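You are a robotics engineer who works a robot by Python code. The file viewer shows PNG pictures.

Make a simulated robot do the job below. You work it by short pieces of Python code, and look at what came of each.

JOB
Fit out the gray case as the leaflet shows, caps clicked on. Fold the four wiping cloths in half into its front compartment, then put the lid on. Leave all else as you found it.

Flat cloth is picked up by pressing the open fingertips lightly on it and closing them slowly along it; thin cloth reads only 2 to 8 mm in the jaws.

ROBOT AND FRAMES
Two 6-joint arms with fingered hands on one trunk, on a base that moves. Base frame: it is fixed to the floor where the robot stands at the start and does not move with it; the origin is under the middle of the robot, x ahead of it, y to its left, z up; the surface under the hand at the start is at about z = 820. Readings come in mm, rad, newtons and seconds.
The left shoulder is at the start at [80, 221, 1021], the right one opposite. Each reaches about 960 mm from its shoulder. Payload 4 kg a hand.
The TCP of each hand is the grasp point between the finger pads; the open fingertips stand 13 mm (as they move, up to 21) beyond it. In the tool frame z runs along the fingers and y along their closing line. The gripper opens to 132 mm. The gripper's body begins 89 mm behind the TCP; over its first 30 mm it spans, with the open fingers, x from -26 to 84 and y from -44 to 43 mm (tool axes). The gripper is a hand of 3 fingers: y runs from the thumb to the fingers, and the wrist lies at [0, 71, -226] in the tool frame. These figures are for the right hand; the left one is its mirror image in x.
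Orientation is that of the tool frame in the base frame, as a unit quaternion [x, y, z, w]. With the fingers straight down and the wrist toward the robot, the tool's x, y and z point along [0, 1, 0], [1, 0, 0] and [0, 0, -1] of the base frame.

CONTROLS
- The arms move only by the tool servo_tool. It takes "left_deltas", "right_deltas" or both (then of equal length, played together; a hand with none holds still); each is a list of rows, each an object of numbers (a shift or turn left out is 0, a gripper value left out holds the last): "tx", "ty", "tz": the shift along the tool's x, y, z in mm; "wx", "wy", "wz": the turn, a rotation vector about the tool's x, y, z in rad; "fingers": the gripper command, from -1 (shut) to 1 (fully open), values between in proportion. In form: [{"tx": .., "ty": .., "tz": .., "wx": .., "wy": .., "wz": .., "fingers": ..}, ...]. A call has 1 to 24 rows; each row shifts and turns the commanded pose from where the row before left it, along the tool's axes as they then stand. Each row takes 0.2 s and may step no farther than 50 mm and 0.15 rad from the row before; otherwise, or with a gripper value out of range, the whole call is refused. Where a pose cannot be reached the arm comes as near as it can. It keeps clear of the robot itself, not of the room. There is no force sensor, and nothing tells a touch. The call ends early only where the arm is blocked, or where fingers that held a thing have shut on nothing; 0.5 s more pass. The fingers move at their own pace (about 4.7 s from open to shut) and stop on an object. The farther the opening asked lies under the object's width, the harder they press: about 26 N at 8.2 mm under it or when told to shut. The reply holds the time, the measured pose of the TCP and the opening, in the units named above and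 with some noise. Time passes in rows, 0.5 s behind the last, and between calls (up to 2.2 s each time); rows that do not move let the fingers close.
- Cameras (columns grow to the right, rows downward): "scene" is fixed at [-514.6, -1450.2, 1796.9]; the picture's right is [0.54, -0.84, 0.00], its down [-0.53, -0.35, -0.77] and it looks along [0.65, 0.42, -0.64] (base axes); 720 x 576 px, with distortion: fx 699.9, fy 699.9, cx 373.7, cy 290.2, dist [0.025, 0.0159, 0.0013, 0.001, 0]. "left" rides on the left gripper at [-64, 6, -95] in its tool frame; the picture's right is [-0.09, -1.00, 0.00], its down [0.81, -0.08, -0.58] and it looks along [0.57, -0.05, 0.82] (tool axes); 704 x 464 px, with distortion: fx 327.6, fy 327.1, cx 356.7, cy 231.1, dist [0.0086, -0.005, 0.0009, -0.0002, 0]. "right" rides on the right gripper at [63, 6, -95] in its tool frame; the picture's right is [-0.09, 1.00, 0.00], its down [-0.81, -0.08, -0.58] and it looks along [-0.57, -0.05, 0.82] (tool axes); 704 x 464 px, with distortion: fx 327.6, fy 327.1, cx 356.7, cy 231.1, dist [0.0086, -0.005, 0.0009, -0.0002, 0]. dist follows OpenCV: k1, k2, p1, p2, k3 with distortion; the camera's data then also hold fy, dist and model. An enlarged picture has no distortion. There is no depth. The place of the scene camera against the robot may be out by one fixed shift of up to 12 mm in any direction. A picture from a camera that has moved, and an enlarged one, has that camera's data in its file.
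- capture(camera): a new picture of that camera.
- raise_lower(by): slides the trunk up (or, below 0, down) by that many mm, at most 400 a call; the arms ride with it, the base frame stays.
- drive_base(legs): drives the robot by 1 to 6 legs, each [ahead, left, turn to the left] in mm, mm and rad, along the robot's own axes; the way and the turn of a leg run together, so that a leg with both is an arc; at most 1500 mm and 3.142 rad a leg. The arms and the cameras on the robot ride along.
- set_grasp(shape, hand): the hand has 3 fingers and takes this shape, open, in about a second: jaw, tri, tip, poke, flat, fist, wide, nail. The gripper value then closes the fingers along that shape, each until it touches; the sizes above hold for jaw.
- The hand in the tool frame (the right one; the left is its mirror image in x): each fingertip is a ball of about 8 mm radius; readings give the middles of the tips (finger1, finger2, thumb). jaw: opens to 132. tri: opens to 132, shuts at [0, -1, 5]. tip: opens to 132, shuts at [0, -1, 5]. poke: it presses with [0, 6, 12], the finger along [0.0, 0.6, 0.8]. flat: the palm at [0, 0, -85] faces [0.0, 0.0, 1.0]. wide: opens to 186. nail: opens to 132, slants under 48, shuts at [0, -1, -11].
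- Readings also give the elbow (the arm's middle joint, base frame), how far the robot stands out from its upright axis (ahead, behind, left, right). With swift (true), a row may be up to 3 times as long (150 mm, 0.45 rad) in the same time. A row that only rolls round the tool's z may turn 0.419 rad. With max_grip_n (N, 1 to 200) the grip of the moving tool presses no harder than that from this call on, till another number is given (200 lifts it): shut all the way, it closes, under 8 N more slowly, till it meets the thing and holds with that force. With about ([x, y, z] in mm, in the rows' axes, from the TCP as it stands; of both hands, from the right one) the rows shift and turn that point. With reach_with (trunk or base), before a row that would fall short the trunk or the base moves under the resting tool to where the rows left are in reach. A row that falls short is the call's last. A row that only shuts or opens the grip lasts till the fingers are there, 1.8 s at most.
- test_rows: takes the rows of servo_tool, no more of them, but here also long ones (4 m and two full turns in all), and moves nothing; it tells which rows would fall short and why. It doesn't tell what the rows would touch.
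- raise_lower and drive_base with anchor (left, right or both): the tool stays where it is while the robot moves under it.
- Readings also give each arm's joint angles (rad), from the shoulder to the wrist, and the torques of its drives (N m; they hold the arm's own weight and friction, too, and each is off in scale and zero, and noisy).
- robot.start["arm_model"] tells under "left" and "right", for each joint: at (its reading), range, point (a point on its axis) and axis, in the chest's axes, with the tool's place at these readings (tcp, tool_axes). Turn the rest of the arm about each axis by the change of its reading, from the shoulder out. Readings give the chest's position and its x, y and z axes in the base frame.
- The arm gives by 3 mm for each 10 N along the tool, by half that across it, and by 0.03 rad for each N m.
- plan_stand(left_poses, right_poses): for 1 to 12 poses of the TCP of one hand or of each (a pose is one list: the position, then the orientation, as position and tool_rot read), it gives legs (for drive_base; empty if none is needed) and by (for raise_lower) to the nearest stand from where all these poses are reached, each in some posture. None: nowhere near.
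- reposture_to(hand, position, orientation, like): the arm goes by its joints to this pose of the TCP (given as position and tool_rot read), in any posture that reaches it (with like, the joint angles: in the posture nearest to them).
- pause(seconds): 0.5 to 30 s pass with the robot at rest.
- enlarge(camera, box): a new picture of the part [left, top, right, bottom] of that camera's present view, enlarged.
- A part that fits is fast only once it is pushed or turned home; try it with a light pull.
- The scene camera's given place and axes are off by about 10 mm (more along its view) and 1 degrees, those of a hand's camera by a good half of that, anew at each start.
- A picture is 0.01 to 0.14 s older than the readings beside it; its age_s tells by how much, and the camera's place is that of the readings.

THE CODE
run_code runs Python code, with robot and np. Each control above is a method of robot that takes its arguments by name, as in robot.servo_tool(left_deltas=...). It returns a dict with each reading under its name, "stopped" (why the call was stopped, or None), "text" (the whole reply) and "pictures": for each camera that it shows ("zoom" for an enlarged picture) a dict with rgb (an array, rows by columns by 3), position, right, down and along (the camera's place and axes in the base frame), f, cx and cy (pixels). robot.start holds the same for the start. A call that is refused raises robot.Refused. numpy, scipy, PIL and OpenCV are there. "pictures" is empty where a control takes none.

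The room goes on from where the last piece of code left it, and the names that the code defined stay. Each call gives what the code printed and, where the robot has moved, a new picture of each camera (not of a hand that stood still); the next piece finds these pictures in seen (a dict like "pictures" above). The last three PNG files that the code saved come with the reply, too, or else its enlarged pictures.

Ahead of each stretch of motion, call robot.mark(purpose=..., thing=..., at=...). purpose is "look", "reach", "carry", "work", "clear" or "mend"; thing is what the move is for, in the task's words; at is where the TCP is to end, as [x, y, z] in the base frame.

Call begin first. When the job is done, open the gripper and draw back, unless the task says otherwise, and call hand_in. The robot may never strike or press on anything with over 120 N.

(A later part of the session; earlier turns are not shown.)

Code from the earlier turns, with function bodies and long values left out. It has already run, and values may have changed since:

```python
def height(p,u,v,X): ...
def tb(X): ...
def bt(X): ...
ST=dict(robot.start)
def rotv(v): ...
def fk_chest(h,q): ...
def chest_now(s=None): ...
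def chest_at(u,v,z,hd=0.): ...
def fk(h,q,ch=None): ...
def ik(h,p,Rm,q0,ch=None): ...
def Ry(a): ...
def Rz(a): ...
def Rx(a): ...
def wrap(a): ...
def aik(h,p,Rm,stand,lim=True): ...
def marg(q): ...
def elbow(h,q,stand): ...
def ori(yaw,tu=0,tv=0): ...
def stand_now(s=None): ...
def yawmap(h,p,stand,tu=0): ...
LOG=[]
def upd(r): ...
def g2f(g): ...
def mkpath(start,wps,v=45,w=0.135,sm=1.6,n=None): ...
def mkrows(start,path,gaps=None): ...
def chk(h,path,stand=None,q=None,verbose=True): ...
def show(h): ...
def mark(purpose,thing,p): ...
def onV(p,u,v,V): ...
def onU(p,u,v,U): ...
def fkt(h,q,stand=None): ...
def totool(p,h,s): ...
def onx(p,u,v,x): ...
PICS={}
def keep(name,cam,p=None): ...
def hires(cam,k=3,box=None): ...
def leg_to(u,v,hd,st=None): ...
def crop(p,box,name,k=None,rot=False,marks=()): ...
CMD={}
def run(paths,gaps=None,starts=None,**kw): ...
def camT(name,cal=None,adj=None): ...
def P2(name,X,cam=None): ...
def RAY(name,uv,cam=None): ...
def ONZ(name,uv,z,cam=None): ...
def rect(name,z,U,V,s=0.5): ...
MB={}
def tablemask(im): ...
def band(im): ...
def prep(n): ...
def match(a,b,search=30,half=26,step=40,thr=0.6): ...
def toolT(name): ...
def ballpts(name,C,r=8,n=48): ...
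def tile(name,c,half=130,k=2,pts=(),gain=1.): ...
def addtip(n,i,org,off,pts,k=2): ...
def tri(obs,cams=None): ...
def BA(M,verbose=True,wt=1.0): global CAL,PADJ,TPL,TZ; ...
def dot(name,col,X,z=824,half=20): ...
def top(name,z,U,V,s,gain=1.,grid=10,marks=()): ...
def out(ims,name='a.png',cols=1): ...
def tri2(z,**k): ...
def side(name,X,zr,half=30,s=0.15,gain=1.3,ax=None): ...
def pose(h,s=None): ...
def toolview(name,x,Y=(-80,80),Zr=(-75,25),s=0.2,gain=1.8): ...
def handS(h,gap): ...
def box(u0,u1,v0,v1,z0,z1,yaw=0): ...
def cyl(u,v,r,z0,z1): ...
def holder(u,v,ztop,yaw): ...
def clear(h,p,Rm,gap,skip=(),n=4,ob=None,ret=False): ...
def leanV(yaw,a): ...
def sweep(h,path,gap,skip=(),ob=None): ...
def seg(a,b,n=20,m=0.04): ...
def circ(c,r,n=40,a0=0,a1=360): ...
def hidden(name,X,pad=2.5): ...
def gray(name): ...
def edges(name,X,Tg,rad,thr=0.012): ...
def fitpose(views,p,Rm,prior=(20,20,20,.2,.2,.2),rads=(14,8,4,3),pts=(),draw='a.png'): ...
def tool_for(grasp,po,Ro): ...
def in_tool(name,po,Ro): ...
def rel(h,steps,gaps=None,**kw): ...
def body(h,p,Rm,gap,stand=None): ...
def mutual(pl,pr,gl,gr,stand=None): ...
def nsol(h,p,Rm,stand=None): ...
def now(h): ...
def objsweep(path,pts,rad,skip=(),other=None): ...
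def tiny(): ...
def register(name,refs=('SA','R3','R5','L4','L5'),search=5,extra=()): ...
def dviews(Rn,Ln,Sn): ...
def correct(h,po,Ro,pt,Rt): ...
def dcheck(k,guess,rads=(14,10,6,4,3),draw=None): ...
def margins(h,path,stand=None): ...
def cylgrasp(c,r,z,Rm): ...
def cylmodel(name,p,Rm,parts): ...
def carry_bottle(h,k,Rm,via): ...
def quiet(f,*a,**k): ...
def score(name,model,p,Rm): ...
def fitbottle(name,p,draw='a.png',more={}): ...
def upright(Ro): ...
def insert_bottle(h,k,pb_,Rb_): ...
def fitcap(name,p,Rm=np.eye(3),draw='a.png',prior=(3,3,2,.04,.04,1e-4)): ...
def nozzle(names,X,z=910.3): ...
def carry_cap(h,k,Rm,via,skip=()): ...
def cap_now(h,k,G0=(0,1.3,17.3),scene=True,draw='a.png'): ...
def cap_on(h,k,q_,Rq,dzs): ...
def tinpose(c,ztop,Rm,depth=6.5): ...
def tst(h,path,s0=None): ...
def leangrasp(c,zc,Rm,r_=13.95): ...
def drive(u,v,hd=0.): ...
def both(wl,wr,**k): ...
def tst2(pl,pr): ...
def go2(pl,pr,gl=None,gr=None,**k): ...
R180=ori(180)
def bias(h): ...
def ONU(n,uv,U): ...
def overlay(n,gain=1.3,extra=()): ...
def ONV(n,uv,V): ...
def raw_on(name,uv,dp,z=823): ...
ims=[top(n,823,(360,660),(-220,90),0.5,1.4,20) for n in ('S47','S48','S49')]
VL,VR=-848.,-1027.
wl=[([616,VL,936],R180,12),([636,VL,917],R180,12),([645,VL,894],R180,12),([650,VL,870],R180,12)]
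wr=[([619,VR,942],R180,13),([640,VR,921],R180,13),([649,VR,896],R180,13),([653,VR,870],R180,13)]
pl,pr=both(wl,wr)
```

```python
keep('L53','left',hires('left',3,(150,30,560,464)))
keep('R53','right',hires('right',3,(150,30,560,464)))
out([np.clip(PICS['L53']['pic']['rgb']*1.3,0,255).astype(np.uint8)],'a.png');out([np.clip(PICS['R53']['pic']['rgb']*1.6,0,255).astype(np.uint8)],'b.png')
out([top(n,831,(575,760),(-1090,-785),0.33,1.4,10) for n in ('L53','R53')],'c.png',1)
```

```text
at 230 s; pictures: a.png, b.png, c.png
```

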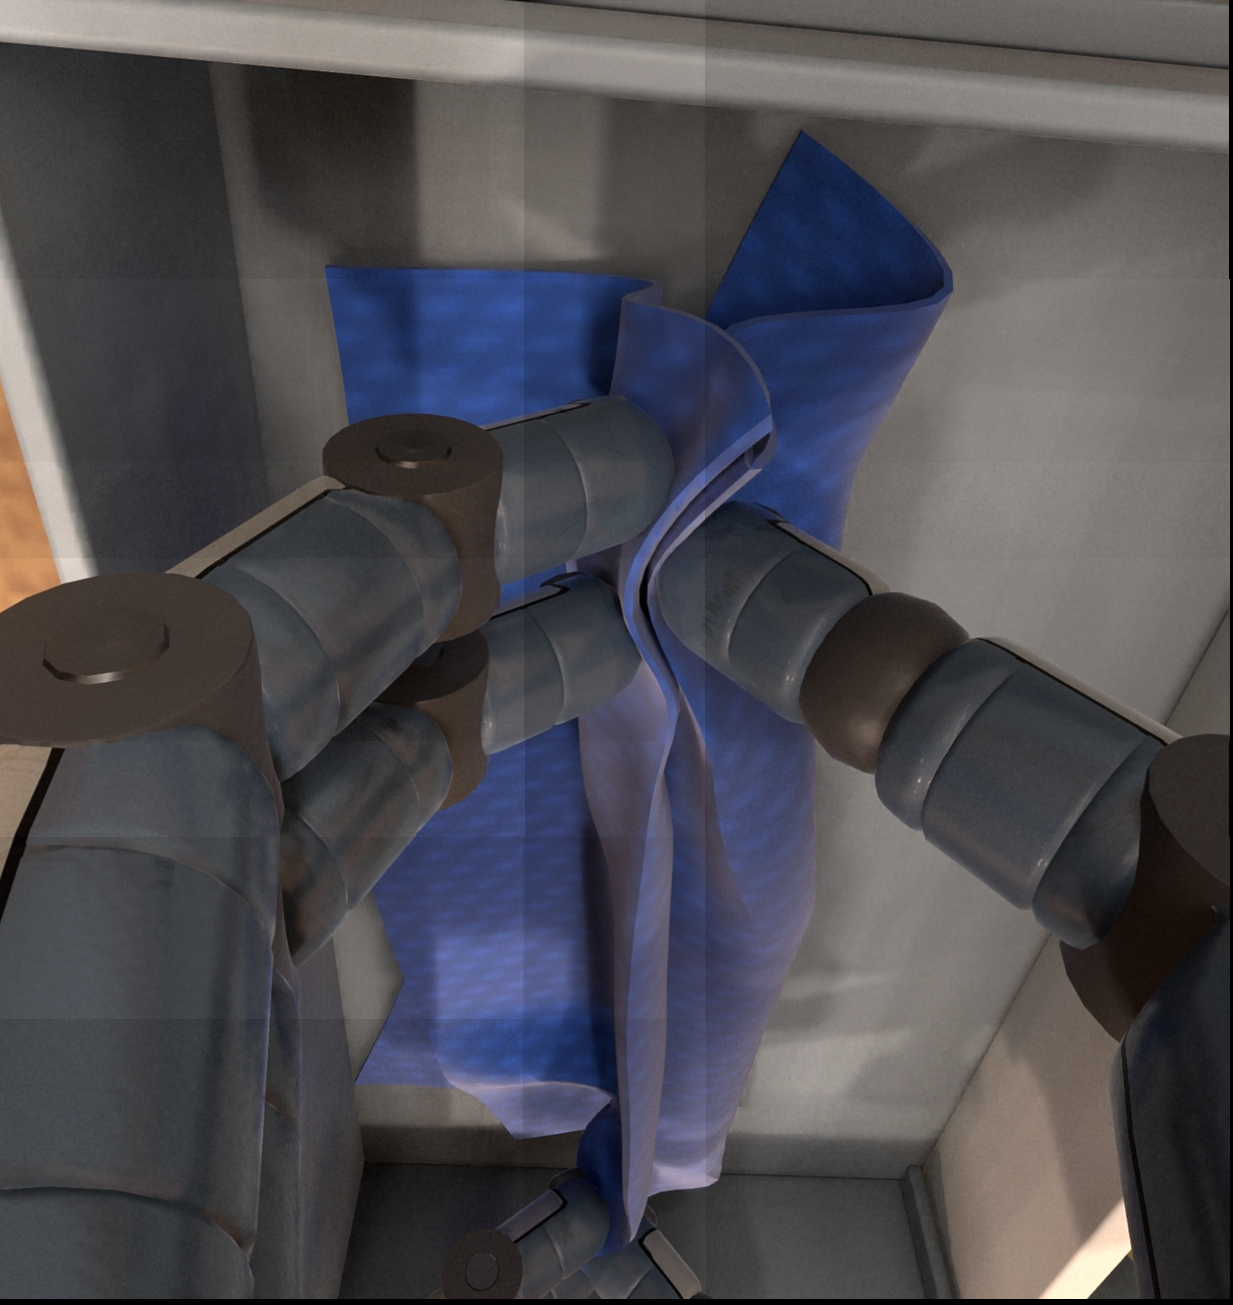

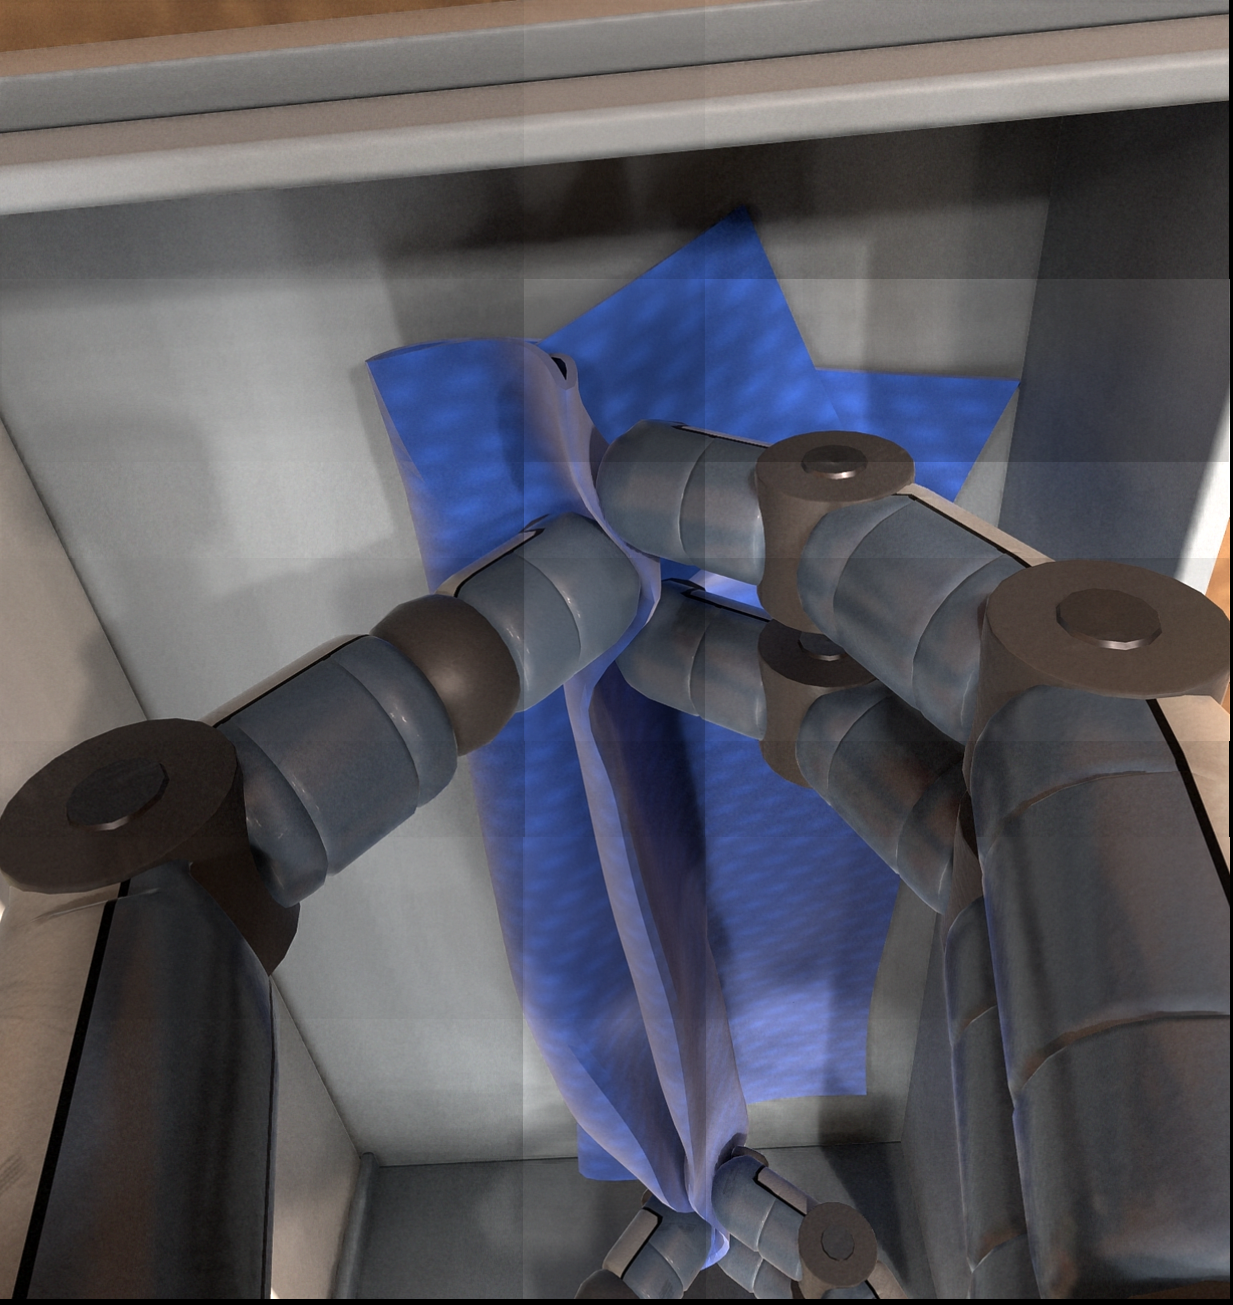

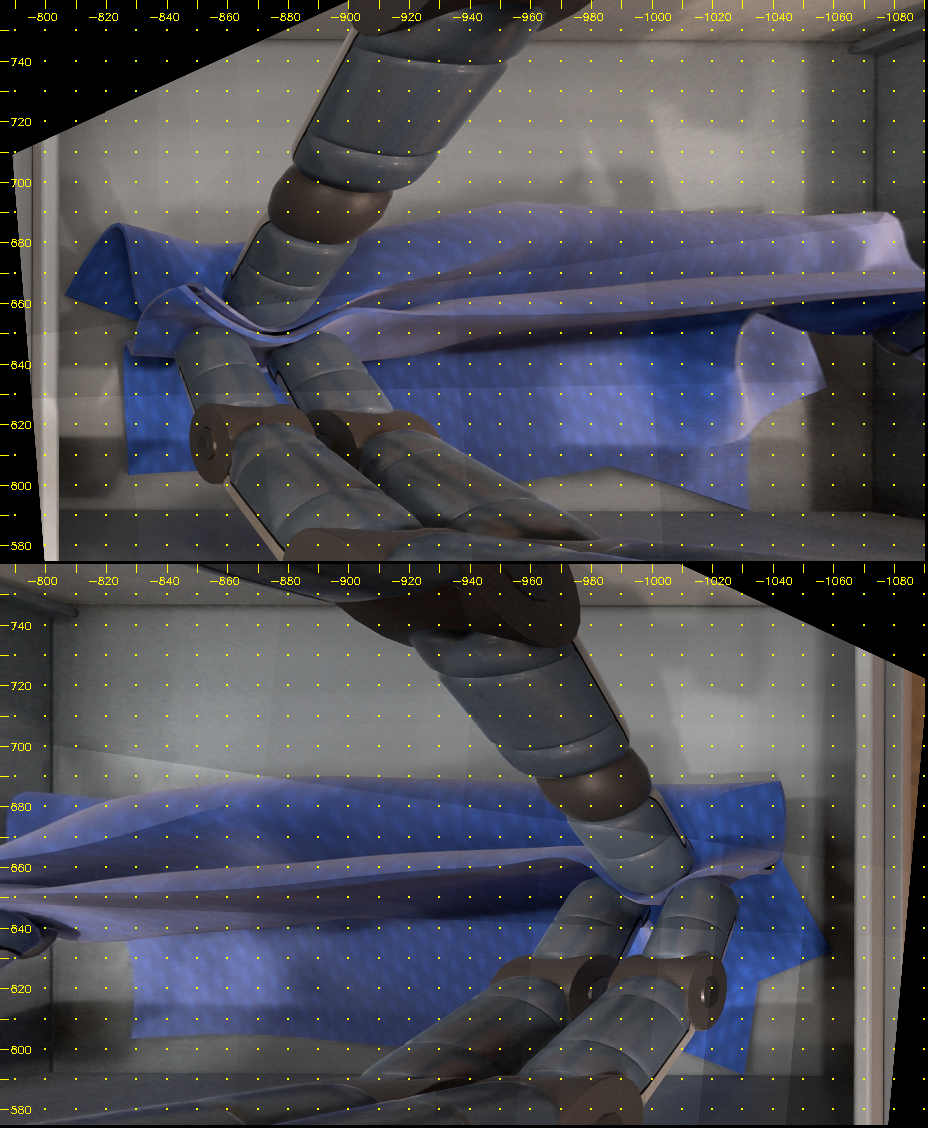

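```python
wl=[([634,-853,900],R180,14),([596,-866,926],R180,14),([594,-866,912],R180,8)]
wr=[([652,-1026,873],R180,2),([650,-1025,876],R180,2),([650,-1025,876],R180,2)]
pl,pr=both(wl,wr)
print([round(float(np.linalg.norm(a[0]-b[0])),1) for a,b in zip(pl,pr)])
if tst2(pl,pr):
    sweep('left',pl,10); mutual(pl,pr,10,8)
    mark('mend','blue wiping cloth',pl[-1][0])
    r=go2(pl,pr,None)
```

```text
[178.5, 177.3, 176.6, 175.8, 175.0, 174.9, 175.3, 174.3, 172.9, 172.4]
reach ok 0.2 0.23 10
left clearance [(18.4, 'wF', 'f10.0', 9), (30.2, 'wL', 'f20.7', 0), (33.1, 'floor', 'f10.0', 0), (35.5, 'sF', 'f11.0', 0), (35.6, 'sL', 'f20.0', 0), (39.4, 'table', 'f10.0', 0)]
mutual (56.4, 'wrist', 'wrist', 9)
left p [ 594.2 -865.4  912.7] yaw 179.73 z [-0.003  0.002 -1.   ] gap 10.3 q [-0.429, -0.086, 0.0, 2.138, -0.281, -1.412, -2.752]
   err [0.2 0.6 0.7] [ 0.13  0.19 -0.27] t 232.2
right p [  650.  -1023.4   875.1] yaw -179.54 z [ 0.001  0.004 -1.   ] gap 7.4 q [-0.389, 0.035, 0.0, 1.892, -0.241, -1.269, -2.779]
   err [ 0.   1.6 -0.9] [ 0.25 -0.04  0.46] t 232.2
at 232 s; pictures: scene, right, left
```

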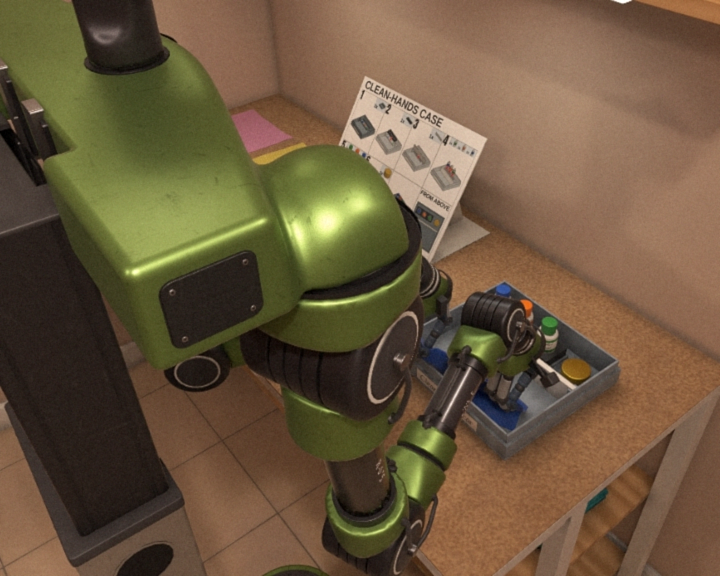

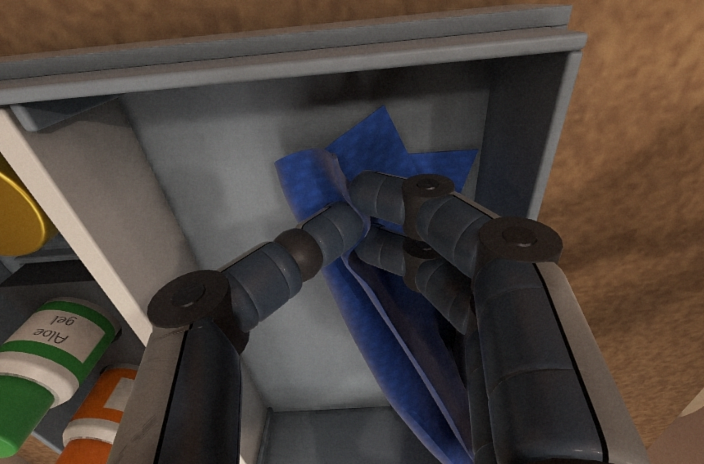

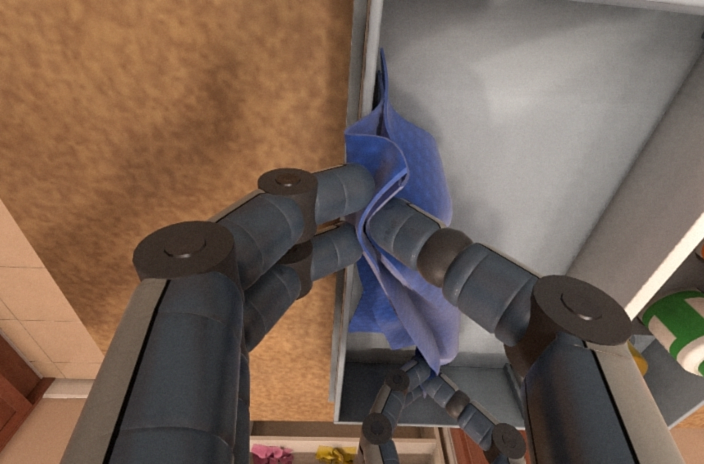

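```python
wl=[([622,-860,890],R180,12),([655,-852,864],R180,12),([684,-848,850],R180,10)]
wr=[([660,-1026,870],R180,4),([674,-1027,860],R180,5),([688,-1027,851],R180,5)]
pl,pr=both(wl,wr)
print([round(float(np.linalg.norm(a[0]-b[0])),1) for a,b in zip(pl,pr)])
if tst2(pl,pr):
    sweep('left',pl,10); sweep('right',pr,8)
    mark('work','fold blue wiping cloth into the front compartment',pl[-1][0])
    r=go2(pl,pr,None)
    keep('L54','left',hires('left',2)); keep('R54','right',hires('right',2))
    out([top(n,833,(575,760),(-1090,-785),0.33,1.4,10) for n in ('L54','R54')],'c.png',1)
```

```text
[172.1, 171.6, 171.4, 171.6, 172.4, 173.5, 174.9, 176.2, 177.0, 177.9, 178.7, 179.0]
reach ok 0.18 0.21 12
left clearance [(7.3, 'wF', 'f10.0', 2), (9.7, 'floor', 'f10.0', 11), (15.1, 'div', 'th1.8', 11), (16.0, 'table', 'f10.0', 11), (27.0, 'sF', 'f10.0', 3), (28.7, 'wL', 'f21.7', 11)]
right clearance [(10.7, 'floor', 'f10.0', 11), (12.7, 'div', 'th1.8', 11), (17.0, 'table', 'f10.0', 11), (24.8, 'wF', 'f11.2', 0), (28.8, 'wR', 'f11.5', 9), (33.7, 'sR', 'f10.7', 10)]
left p [ 684.  -847.1  851.1] yaw 179.73 z [-0.003  0.002 -1.   ] gap 10.3 q [-0.291, 0.07, 0.0, 1.78, -0.208, -1.185, -2.831]
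   err [0.  0.9 1.1] [ 0.13  0.19 -0.27] t 235.4
right p [  687.9 -1025.1   850.6] yaw -179.54 z [ 0.001  0.004 -1.   ] gap 7.4 q [-0.353, 0.112, 0.0, 1.728, -0.225, -1.175, -2.793]
   err [-0.1  1.9 -0.4] [ 0.25 -0.04  0.46] t 235.4
at 235 s; pictures: scene, right, left, c.png
```

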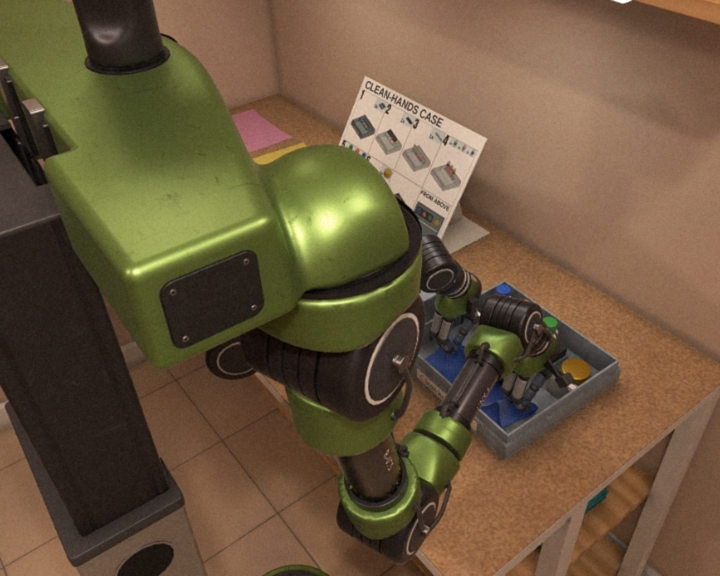

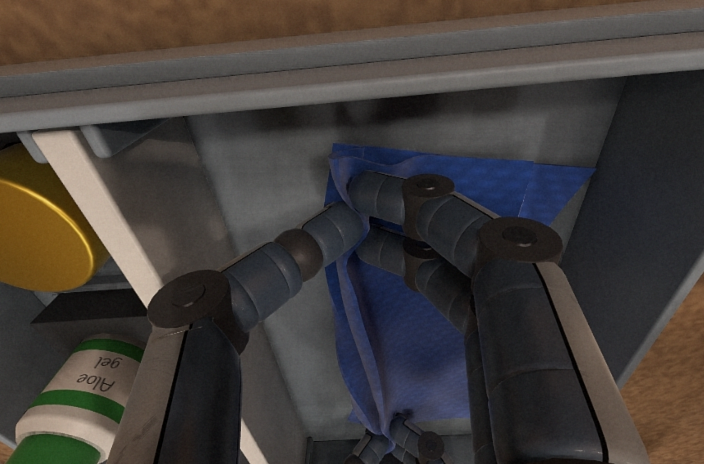

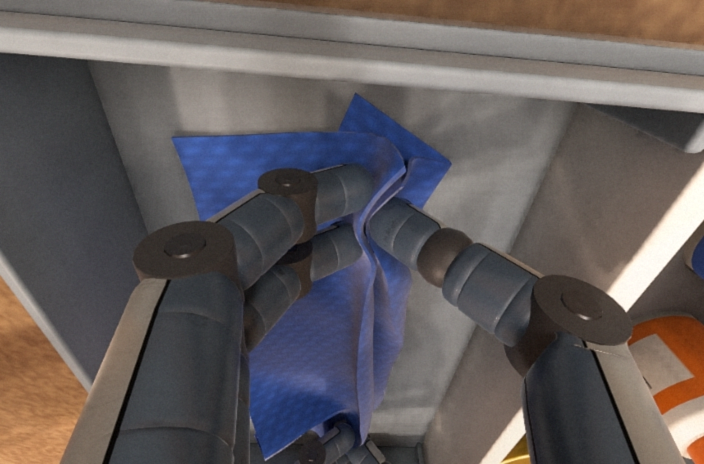

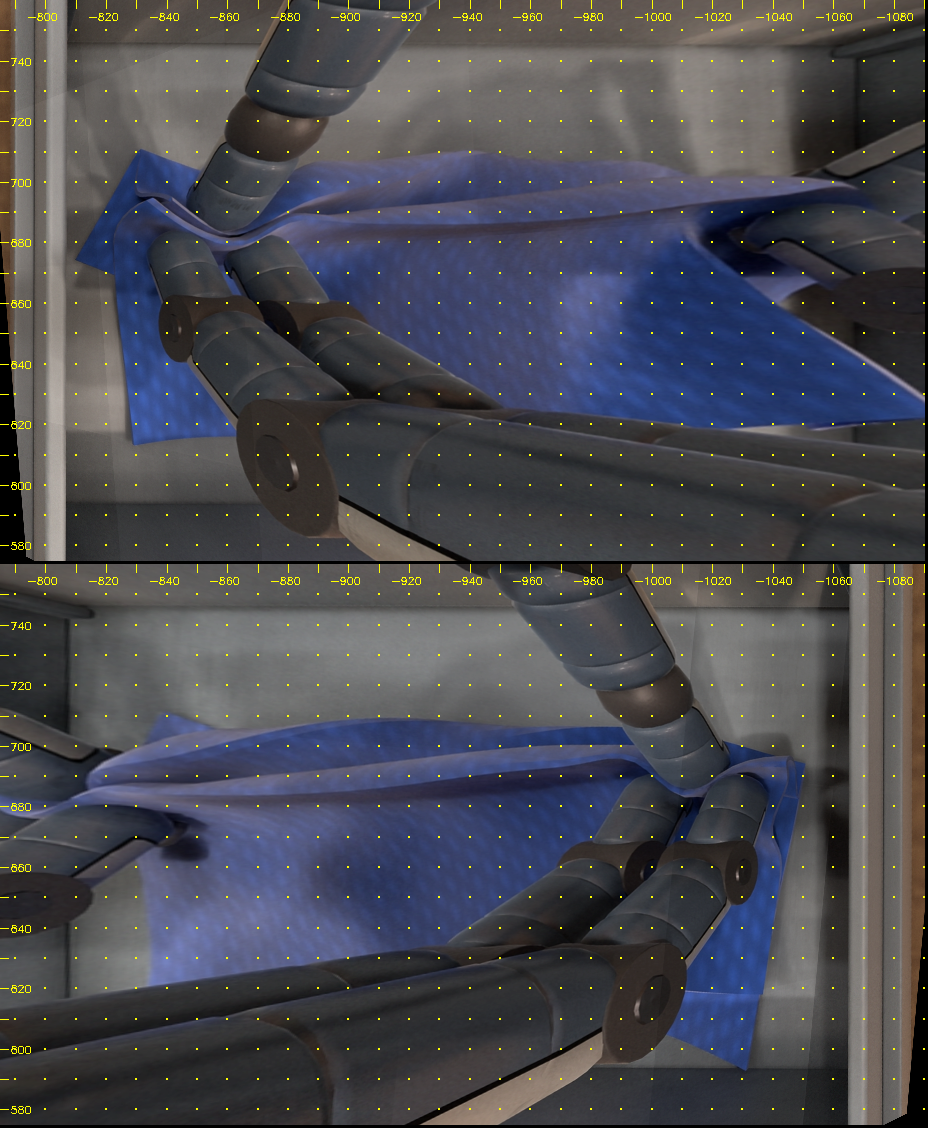

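```python
keep('R55','right',hires('right',5,(280,110,440,330)))
keep('S55','scene',hires('scene',6,(450,340,570,440)))
out([np.clip(PICS['R55']['pic']['rgb']*2.2,0,255).astype(np.uint8),np.clip(PICS['S55']['pic']['rgb']*1.8,0,255).astype(np.uint8)],'a.png',2)
out([top('R55',835,(650,730),(-1065,-960),0.12,2.2,5)],'b.png')
```

```text
at 235 s; pictures: a.png, b.png
```

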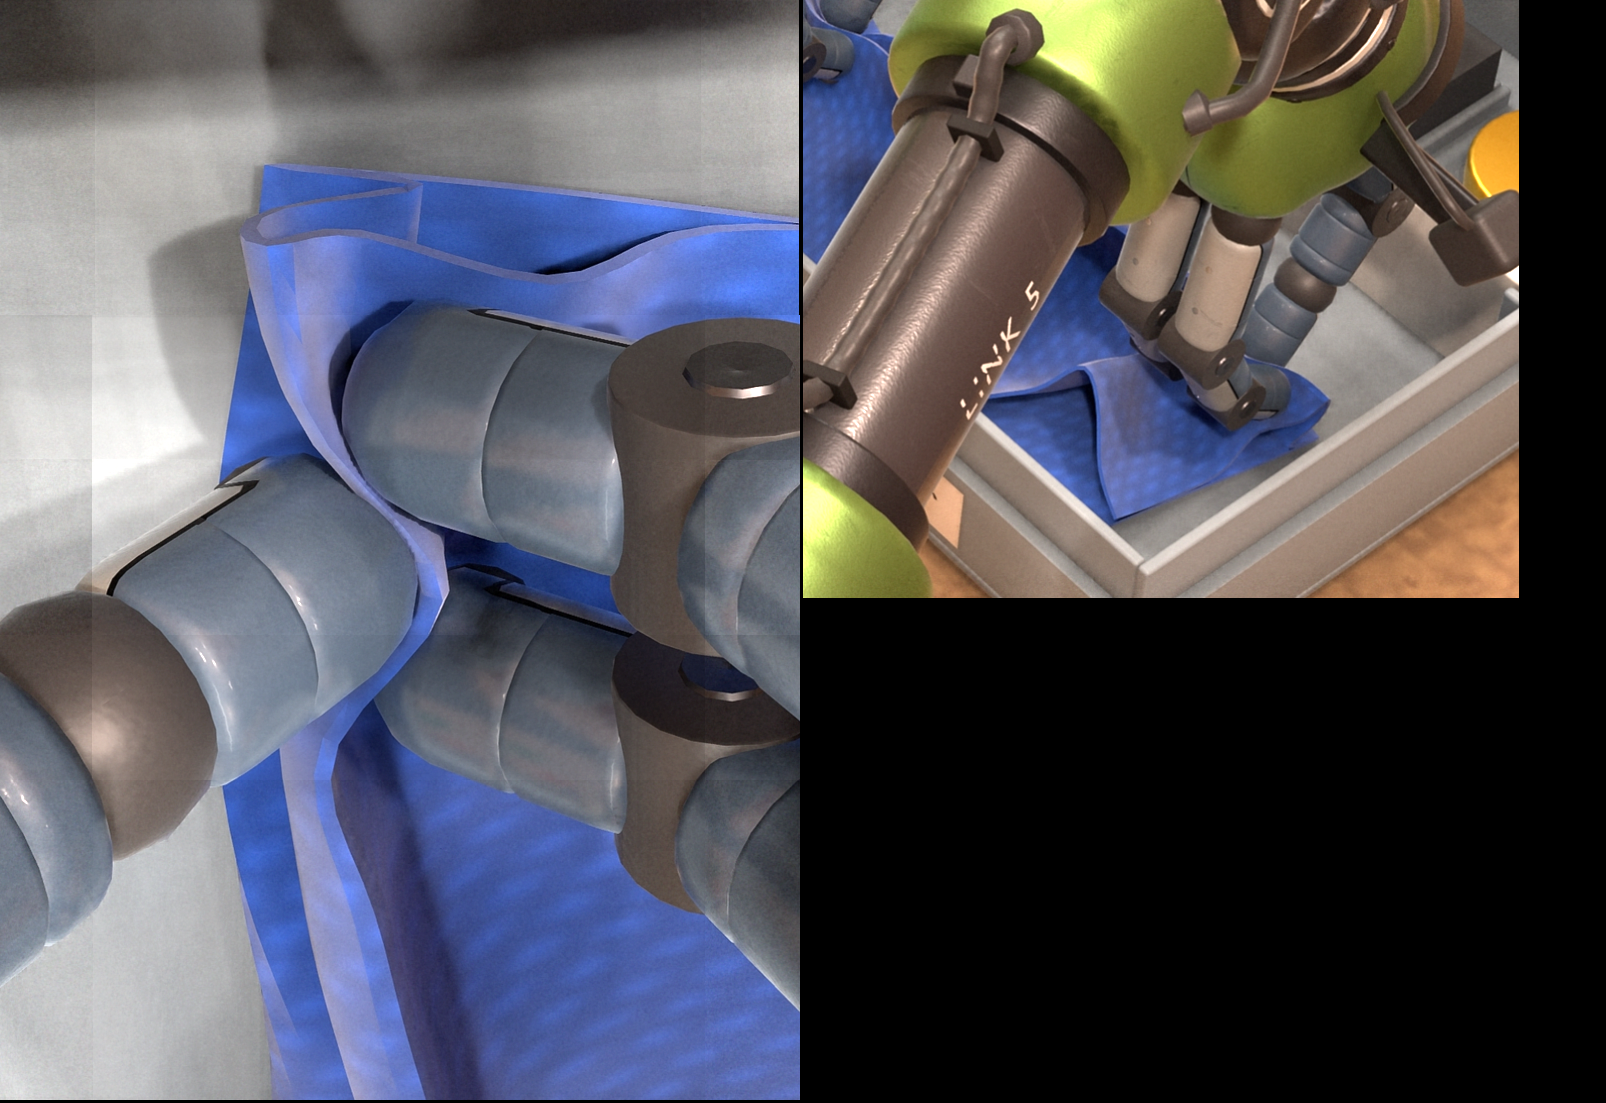

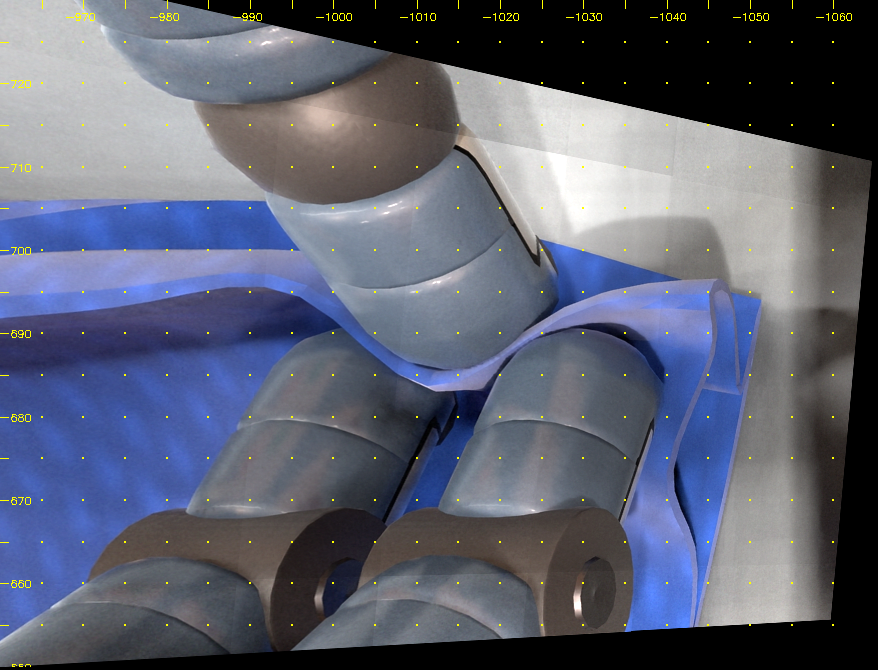

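```python
for U,g,tu in [(695,14,0),(693,14,0),(691,14,0),(689,18,0),(695,14,4),(692,8,0)]:
    print(U,g,tu,clear('right',np.array([U,-1027,841.]),ori(180,tu),g,('floor','table'),3))
Sx,tag=handS('right',14)
for s,t in zip(Sx,tag):
    if t.startswith('th') or t.startswith('f1'): print(t,s.round(1))
```

```text
695 14 0 [(0.4, 'div', 'th1.8'), (28.3, 'wR', 'f11.8'), (33.3, 'sR', 'f11.2')]
693 14 0 [(2.3, 'div', 'th2.0'), (28.3, 'wR', 'f11.8'), (33.3, 'sR', 'f11.2')]
691 14 0 [(3.8, 'div', 'th2.0'), (28.3, 'wR', 'f11.8'), (33.3, 'sR', 'f11.2')]
689 18 0 [(4.8, 'div', 'th2.0'), (28.3, 'wR', 'f11.8'), (33.3, 'sR', 'f11.2')]
695 14 4 [(4.3, 'div', 'th1.8'), (28.0, 'wR', 'f12.0'), (33.2, 'sR', 'f11.3')]
692 8 0 [(3.9, 'div', 'th2.0'), (28.2, 'wR', 'f11.8'), (33.3, 'sR', 'f11.2')]
f10.0 [12. 15.  5.  8.]
f10.2 [12.  17.7  1.7  8.1]
f10.3 [12.  20.4 -1.6  8.2]
f10.5 [12.  23.2 -4.9  8.2]
f10.7 [12.  25.9 -8.2  8.3]
f10.8 [ 12.   28.6 -11.5   8.4]
f11.0 [ 12.   31.3 -14.8   8.5]
f11.2 [ 12.   33.3 -19.8   8.8]
f11.3 [ 12.   35.4 -24.9   9. ]
f11.5 [ 12.   37.4 -29.9   9.2]
f11.7 [ 12.   39.4 -35.    9.5]
f11.8 [ 12.   41.4 -40.    9.8]
f12.0 [ 12.   43.4 -45.1  10. ]
f12.2 [ 12.   40.2 -54.2  10.2]
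f12.3 [ 12.   37.  -63.4  10.3]
f12.5 [ 12.   33.7 -72.5  10.5]
f12.7 [ 12.   30.5 -81.7  10.7]
f12.8 [ 12.   27.2 -90.8  10.8]
th0.0 [  0. -16.   4.   9.]
th0.2 [  0.  -18.3   0.5   9.1]
th0.3 [  0.  -20.6  -2.9   9.2]
th0.5 [  0.  -22.8  -6.4   9.2]
th0.7 [  0.  -25.1  -9.9   9.3]
th0.8 [  0.  -27.4 -13.4   9.4]
th1.0 [  0.  -29.7 -16.8   9.5]
th1.2 [  0.  -32.2 -21.6   9.8]
th1.3 [  0.  -34.8 -26.4  10. ]
th1.5 [  0.  -37.3 -31.2  10.2]
th1.7 [  0.  -39.9 -36.   10.5]
th1.8 [  0.  -42.4 -40.8  10.8]
th2.0 [  0.  -44.9 -45.6  11. ]
th2.2 [  0.  -41.5 -54.6  11.2]
th2.3 [  0.  -38.  -63.7  11.3]
th2.5 [  0.  -34.5 -72.8  11.5]
th2.7 [  0.  -31.  -81.9  11.7]
th2.8 [  0.  -27.5 -90.9  11.8]
at 235 s; pictures: none, as the robot has not moved
```

```python
mark('mend','blue wiping cloth',np.array([691,-1027,840.]))
path=[(np.array(p,float),R180) for p in ([689,-1027,851],[691,-1027,850],[691,-1027,846],[691,-1027,842.5],[691,-1027,839.8])]
sweep('right',path,14,('floor','table'))
r=run({'right':path},{'right':[15,15,15,15,15]},{'right':CMD['right']})
print(ST['right_fingertips'])
keep('R56','right',hires('right',5,(280,110,440,330)))
out([np.clip(PICS['R56']['pic']['rgb']*2.2,0,255).astype(np.uint8)],'a.png')
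```

```text
right clearance [(3.1, 'div', 'th2.0', 4), (28.2, 'wR', 'f12.0', 4), (33.3, 'sR', 'f11.2', 4), (43.8, 'tin', 'th2.0', 4), (48.0, 'wF', 'f12.0', 0), (56.3, 'holder', 'th1.8', 4)]
right p [  690.7 -1025.1   843. ] yaw -179.54 z [-0.     0.003 -1.   ] gap 15.6 q [-0.351, 0.119, 0.0, 1.696, -0.227, -1.15, -2.789]
   err [-0.3  1.9  3.2] [0.16 0.03 0.46] t 237.3
[[12.4, 15.1, 4.1], [-12.7, 14.4, 4.5], [-0.3, -17.0, 4.3]]
at 237 s; pictures: scene, right, a.png
```

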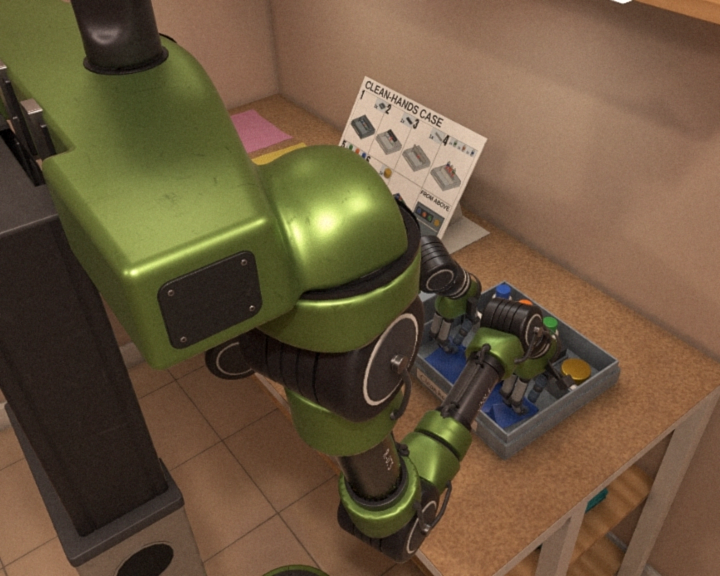

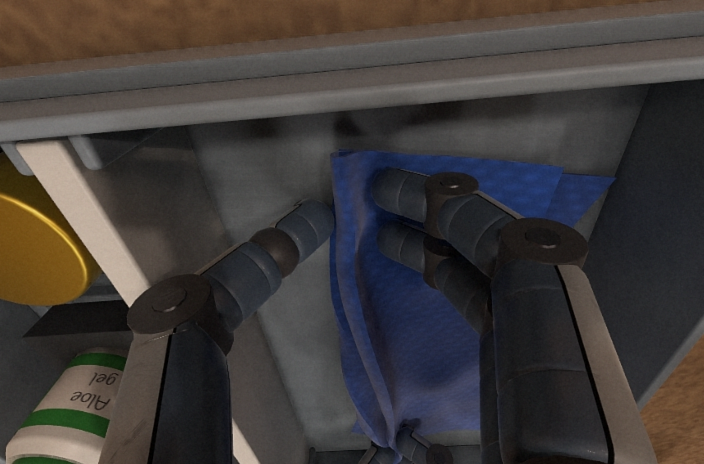

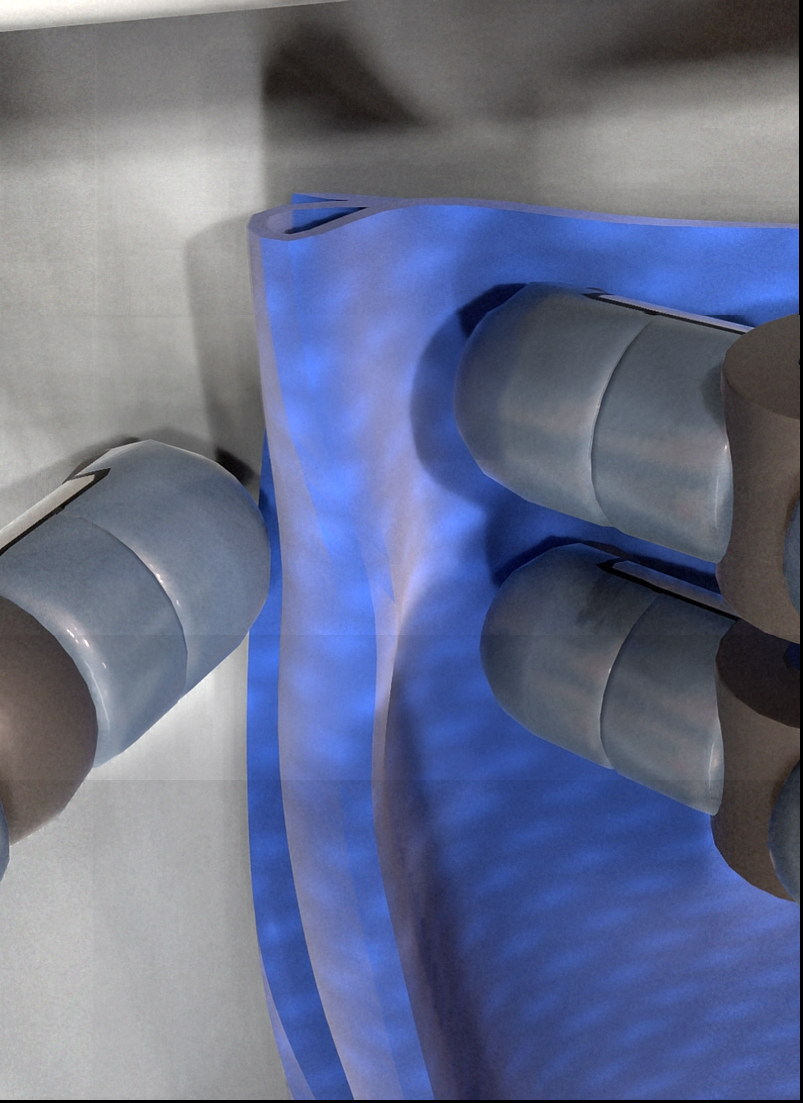

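```python
path=[(np.array(p,float),ori(180,t)) for p,t in (([690,-1027,839.8],-1),([688,-1027,839.8],-2),([686,-1027,840],-3),([686,-1027,840],-3))]
sweep('right',path,[14,10,8,8],('floor','table'))
r=run({'right':path},{'right':[0,0,0,0]},{'right':CMD['right']},max_grip_n=15)
print(ST['right_fingertips'])
keep('R57','right',hires('right',5,(280,110,440,330)))
out([np.clip(PICS['R57']['pic']['rgb']*2.2,0,255).astype(np.uint8)],'a.png')
```

```text
right clearance [(2.9, 'div', 'th2.0', 0), (28.2, 'wR', 'f11.8', 0), (33.3, 'sR', 'f11.2', 0), (43.6, 'tin', 'th2.0', 0), (47.3, 'wF', 'f12.0', 2), (56.1, 'holder', 'th2.0', 0)]
right p [  687.5 -1025.2   844.2] yaw -179.54 z [-0.044  0.004 -0.999] gap 0.0 q [-0.346, 0.138, 0.0, 1.684, -0.206, -1.199, -2.801]
   err [1.5 1.8 4.2] [ 0.24 -0.5   0.45] t 238.8
[[11.3, 7.0, 5.6], [-11.7, 8.2, 5.6], [0.2, -7.8, 5.5]]
at 239 s; pictures: scene, right, a.png
```

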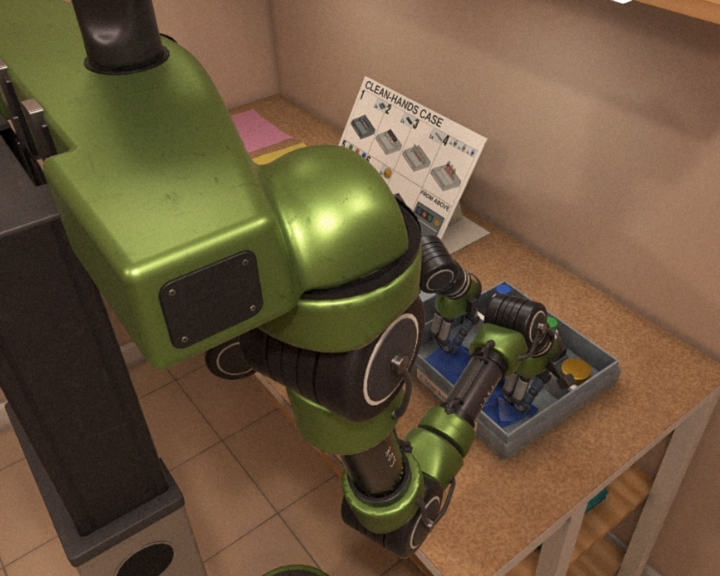

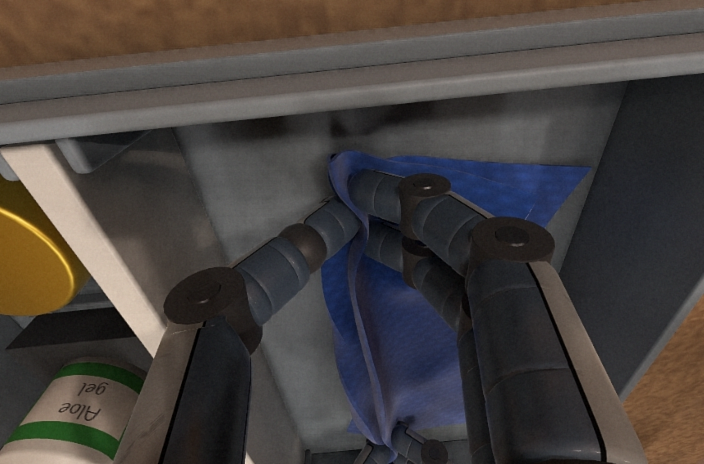

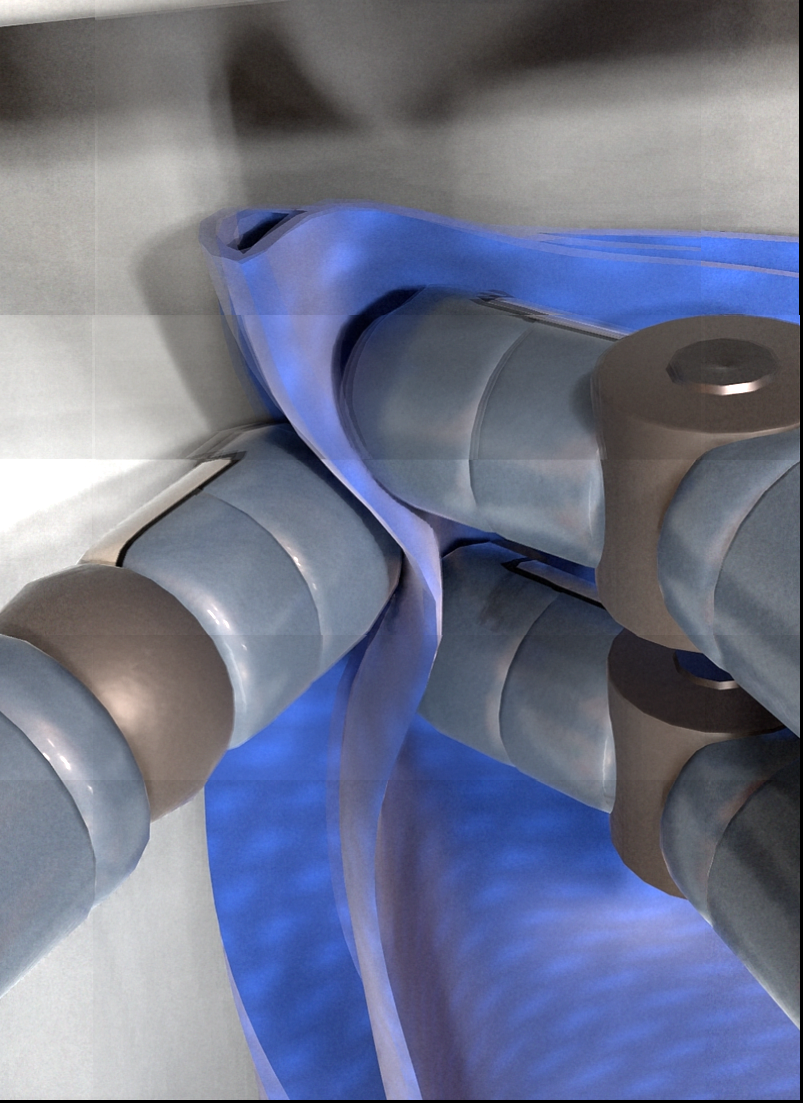

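```python
r=upd(robot.capture(camera='right')); print(r['text'][:900])
keep('R58','right',hires('right',5,(280,110,440,330))); keep('R59','right',hires('right',2)); keep('L59','left',hires('left',2))
keep('S58','scene',hires('scene',6,(450,340,570,440)))
out([np.clip(PICS['R58']['pic']['rgb']*2.2,0,255).astype(np.uint8),np.clip(PICS['S58']['pic']['rgb']*1.8,0,255).astype(np.uint8)],'a.png',2)
out([top(n,832,(575,760),(-1090,-785),0.33,1.6,10) for n in ('L59','R59')],'c.png',1)
```

```text
taken
at 239 s; pictures: a.png, c.png
```

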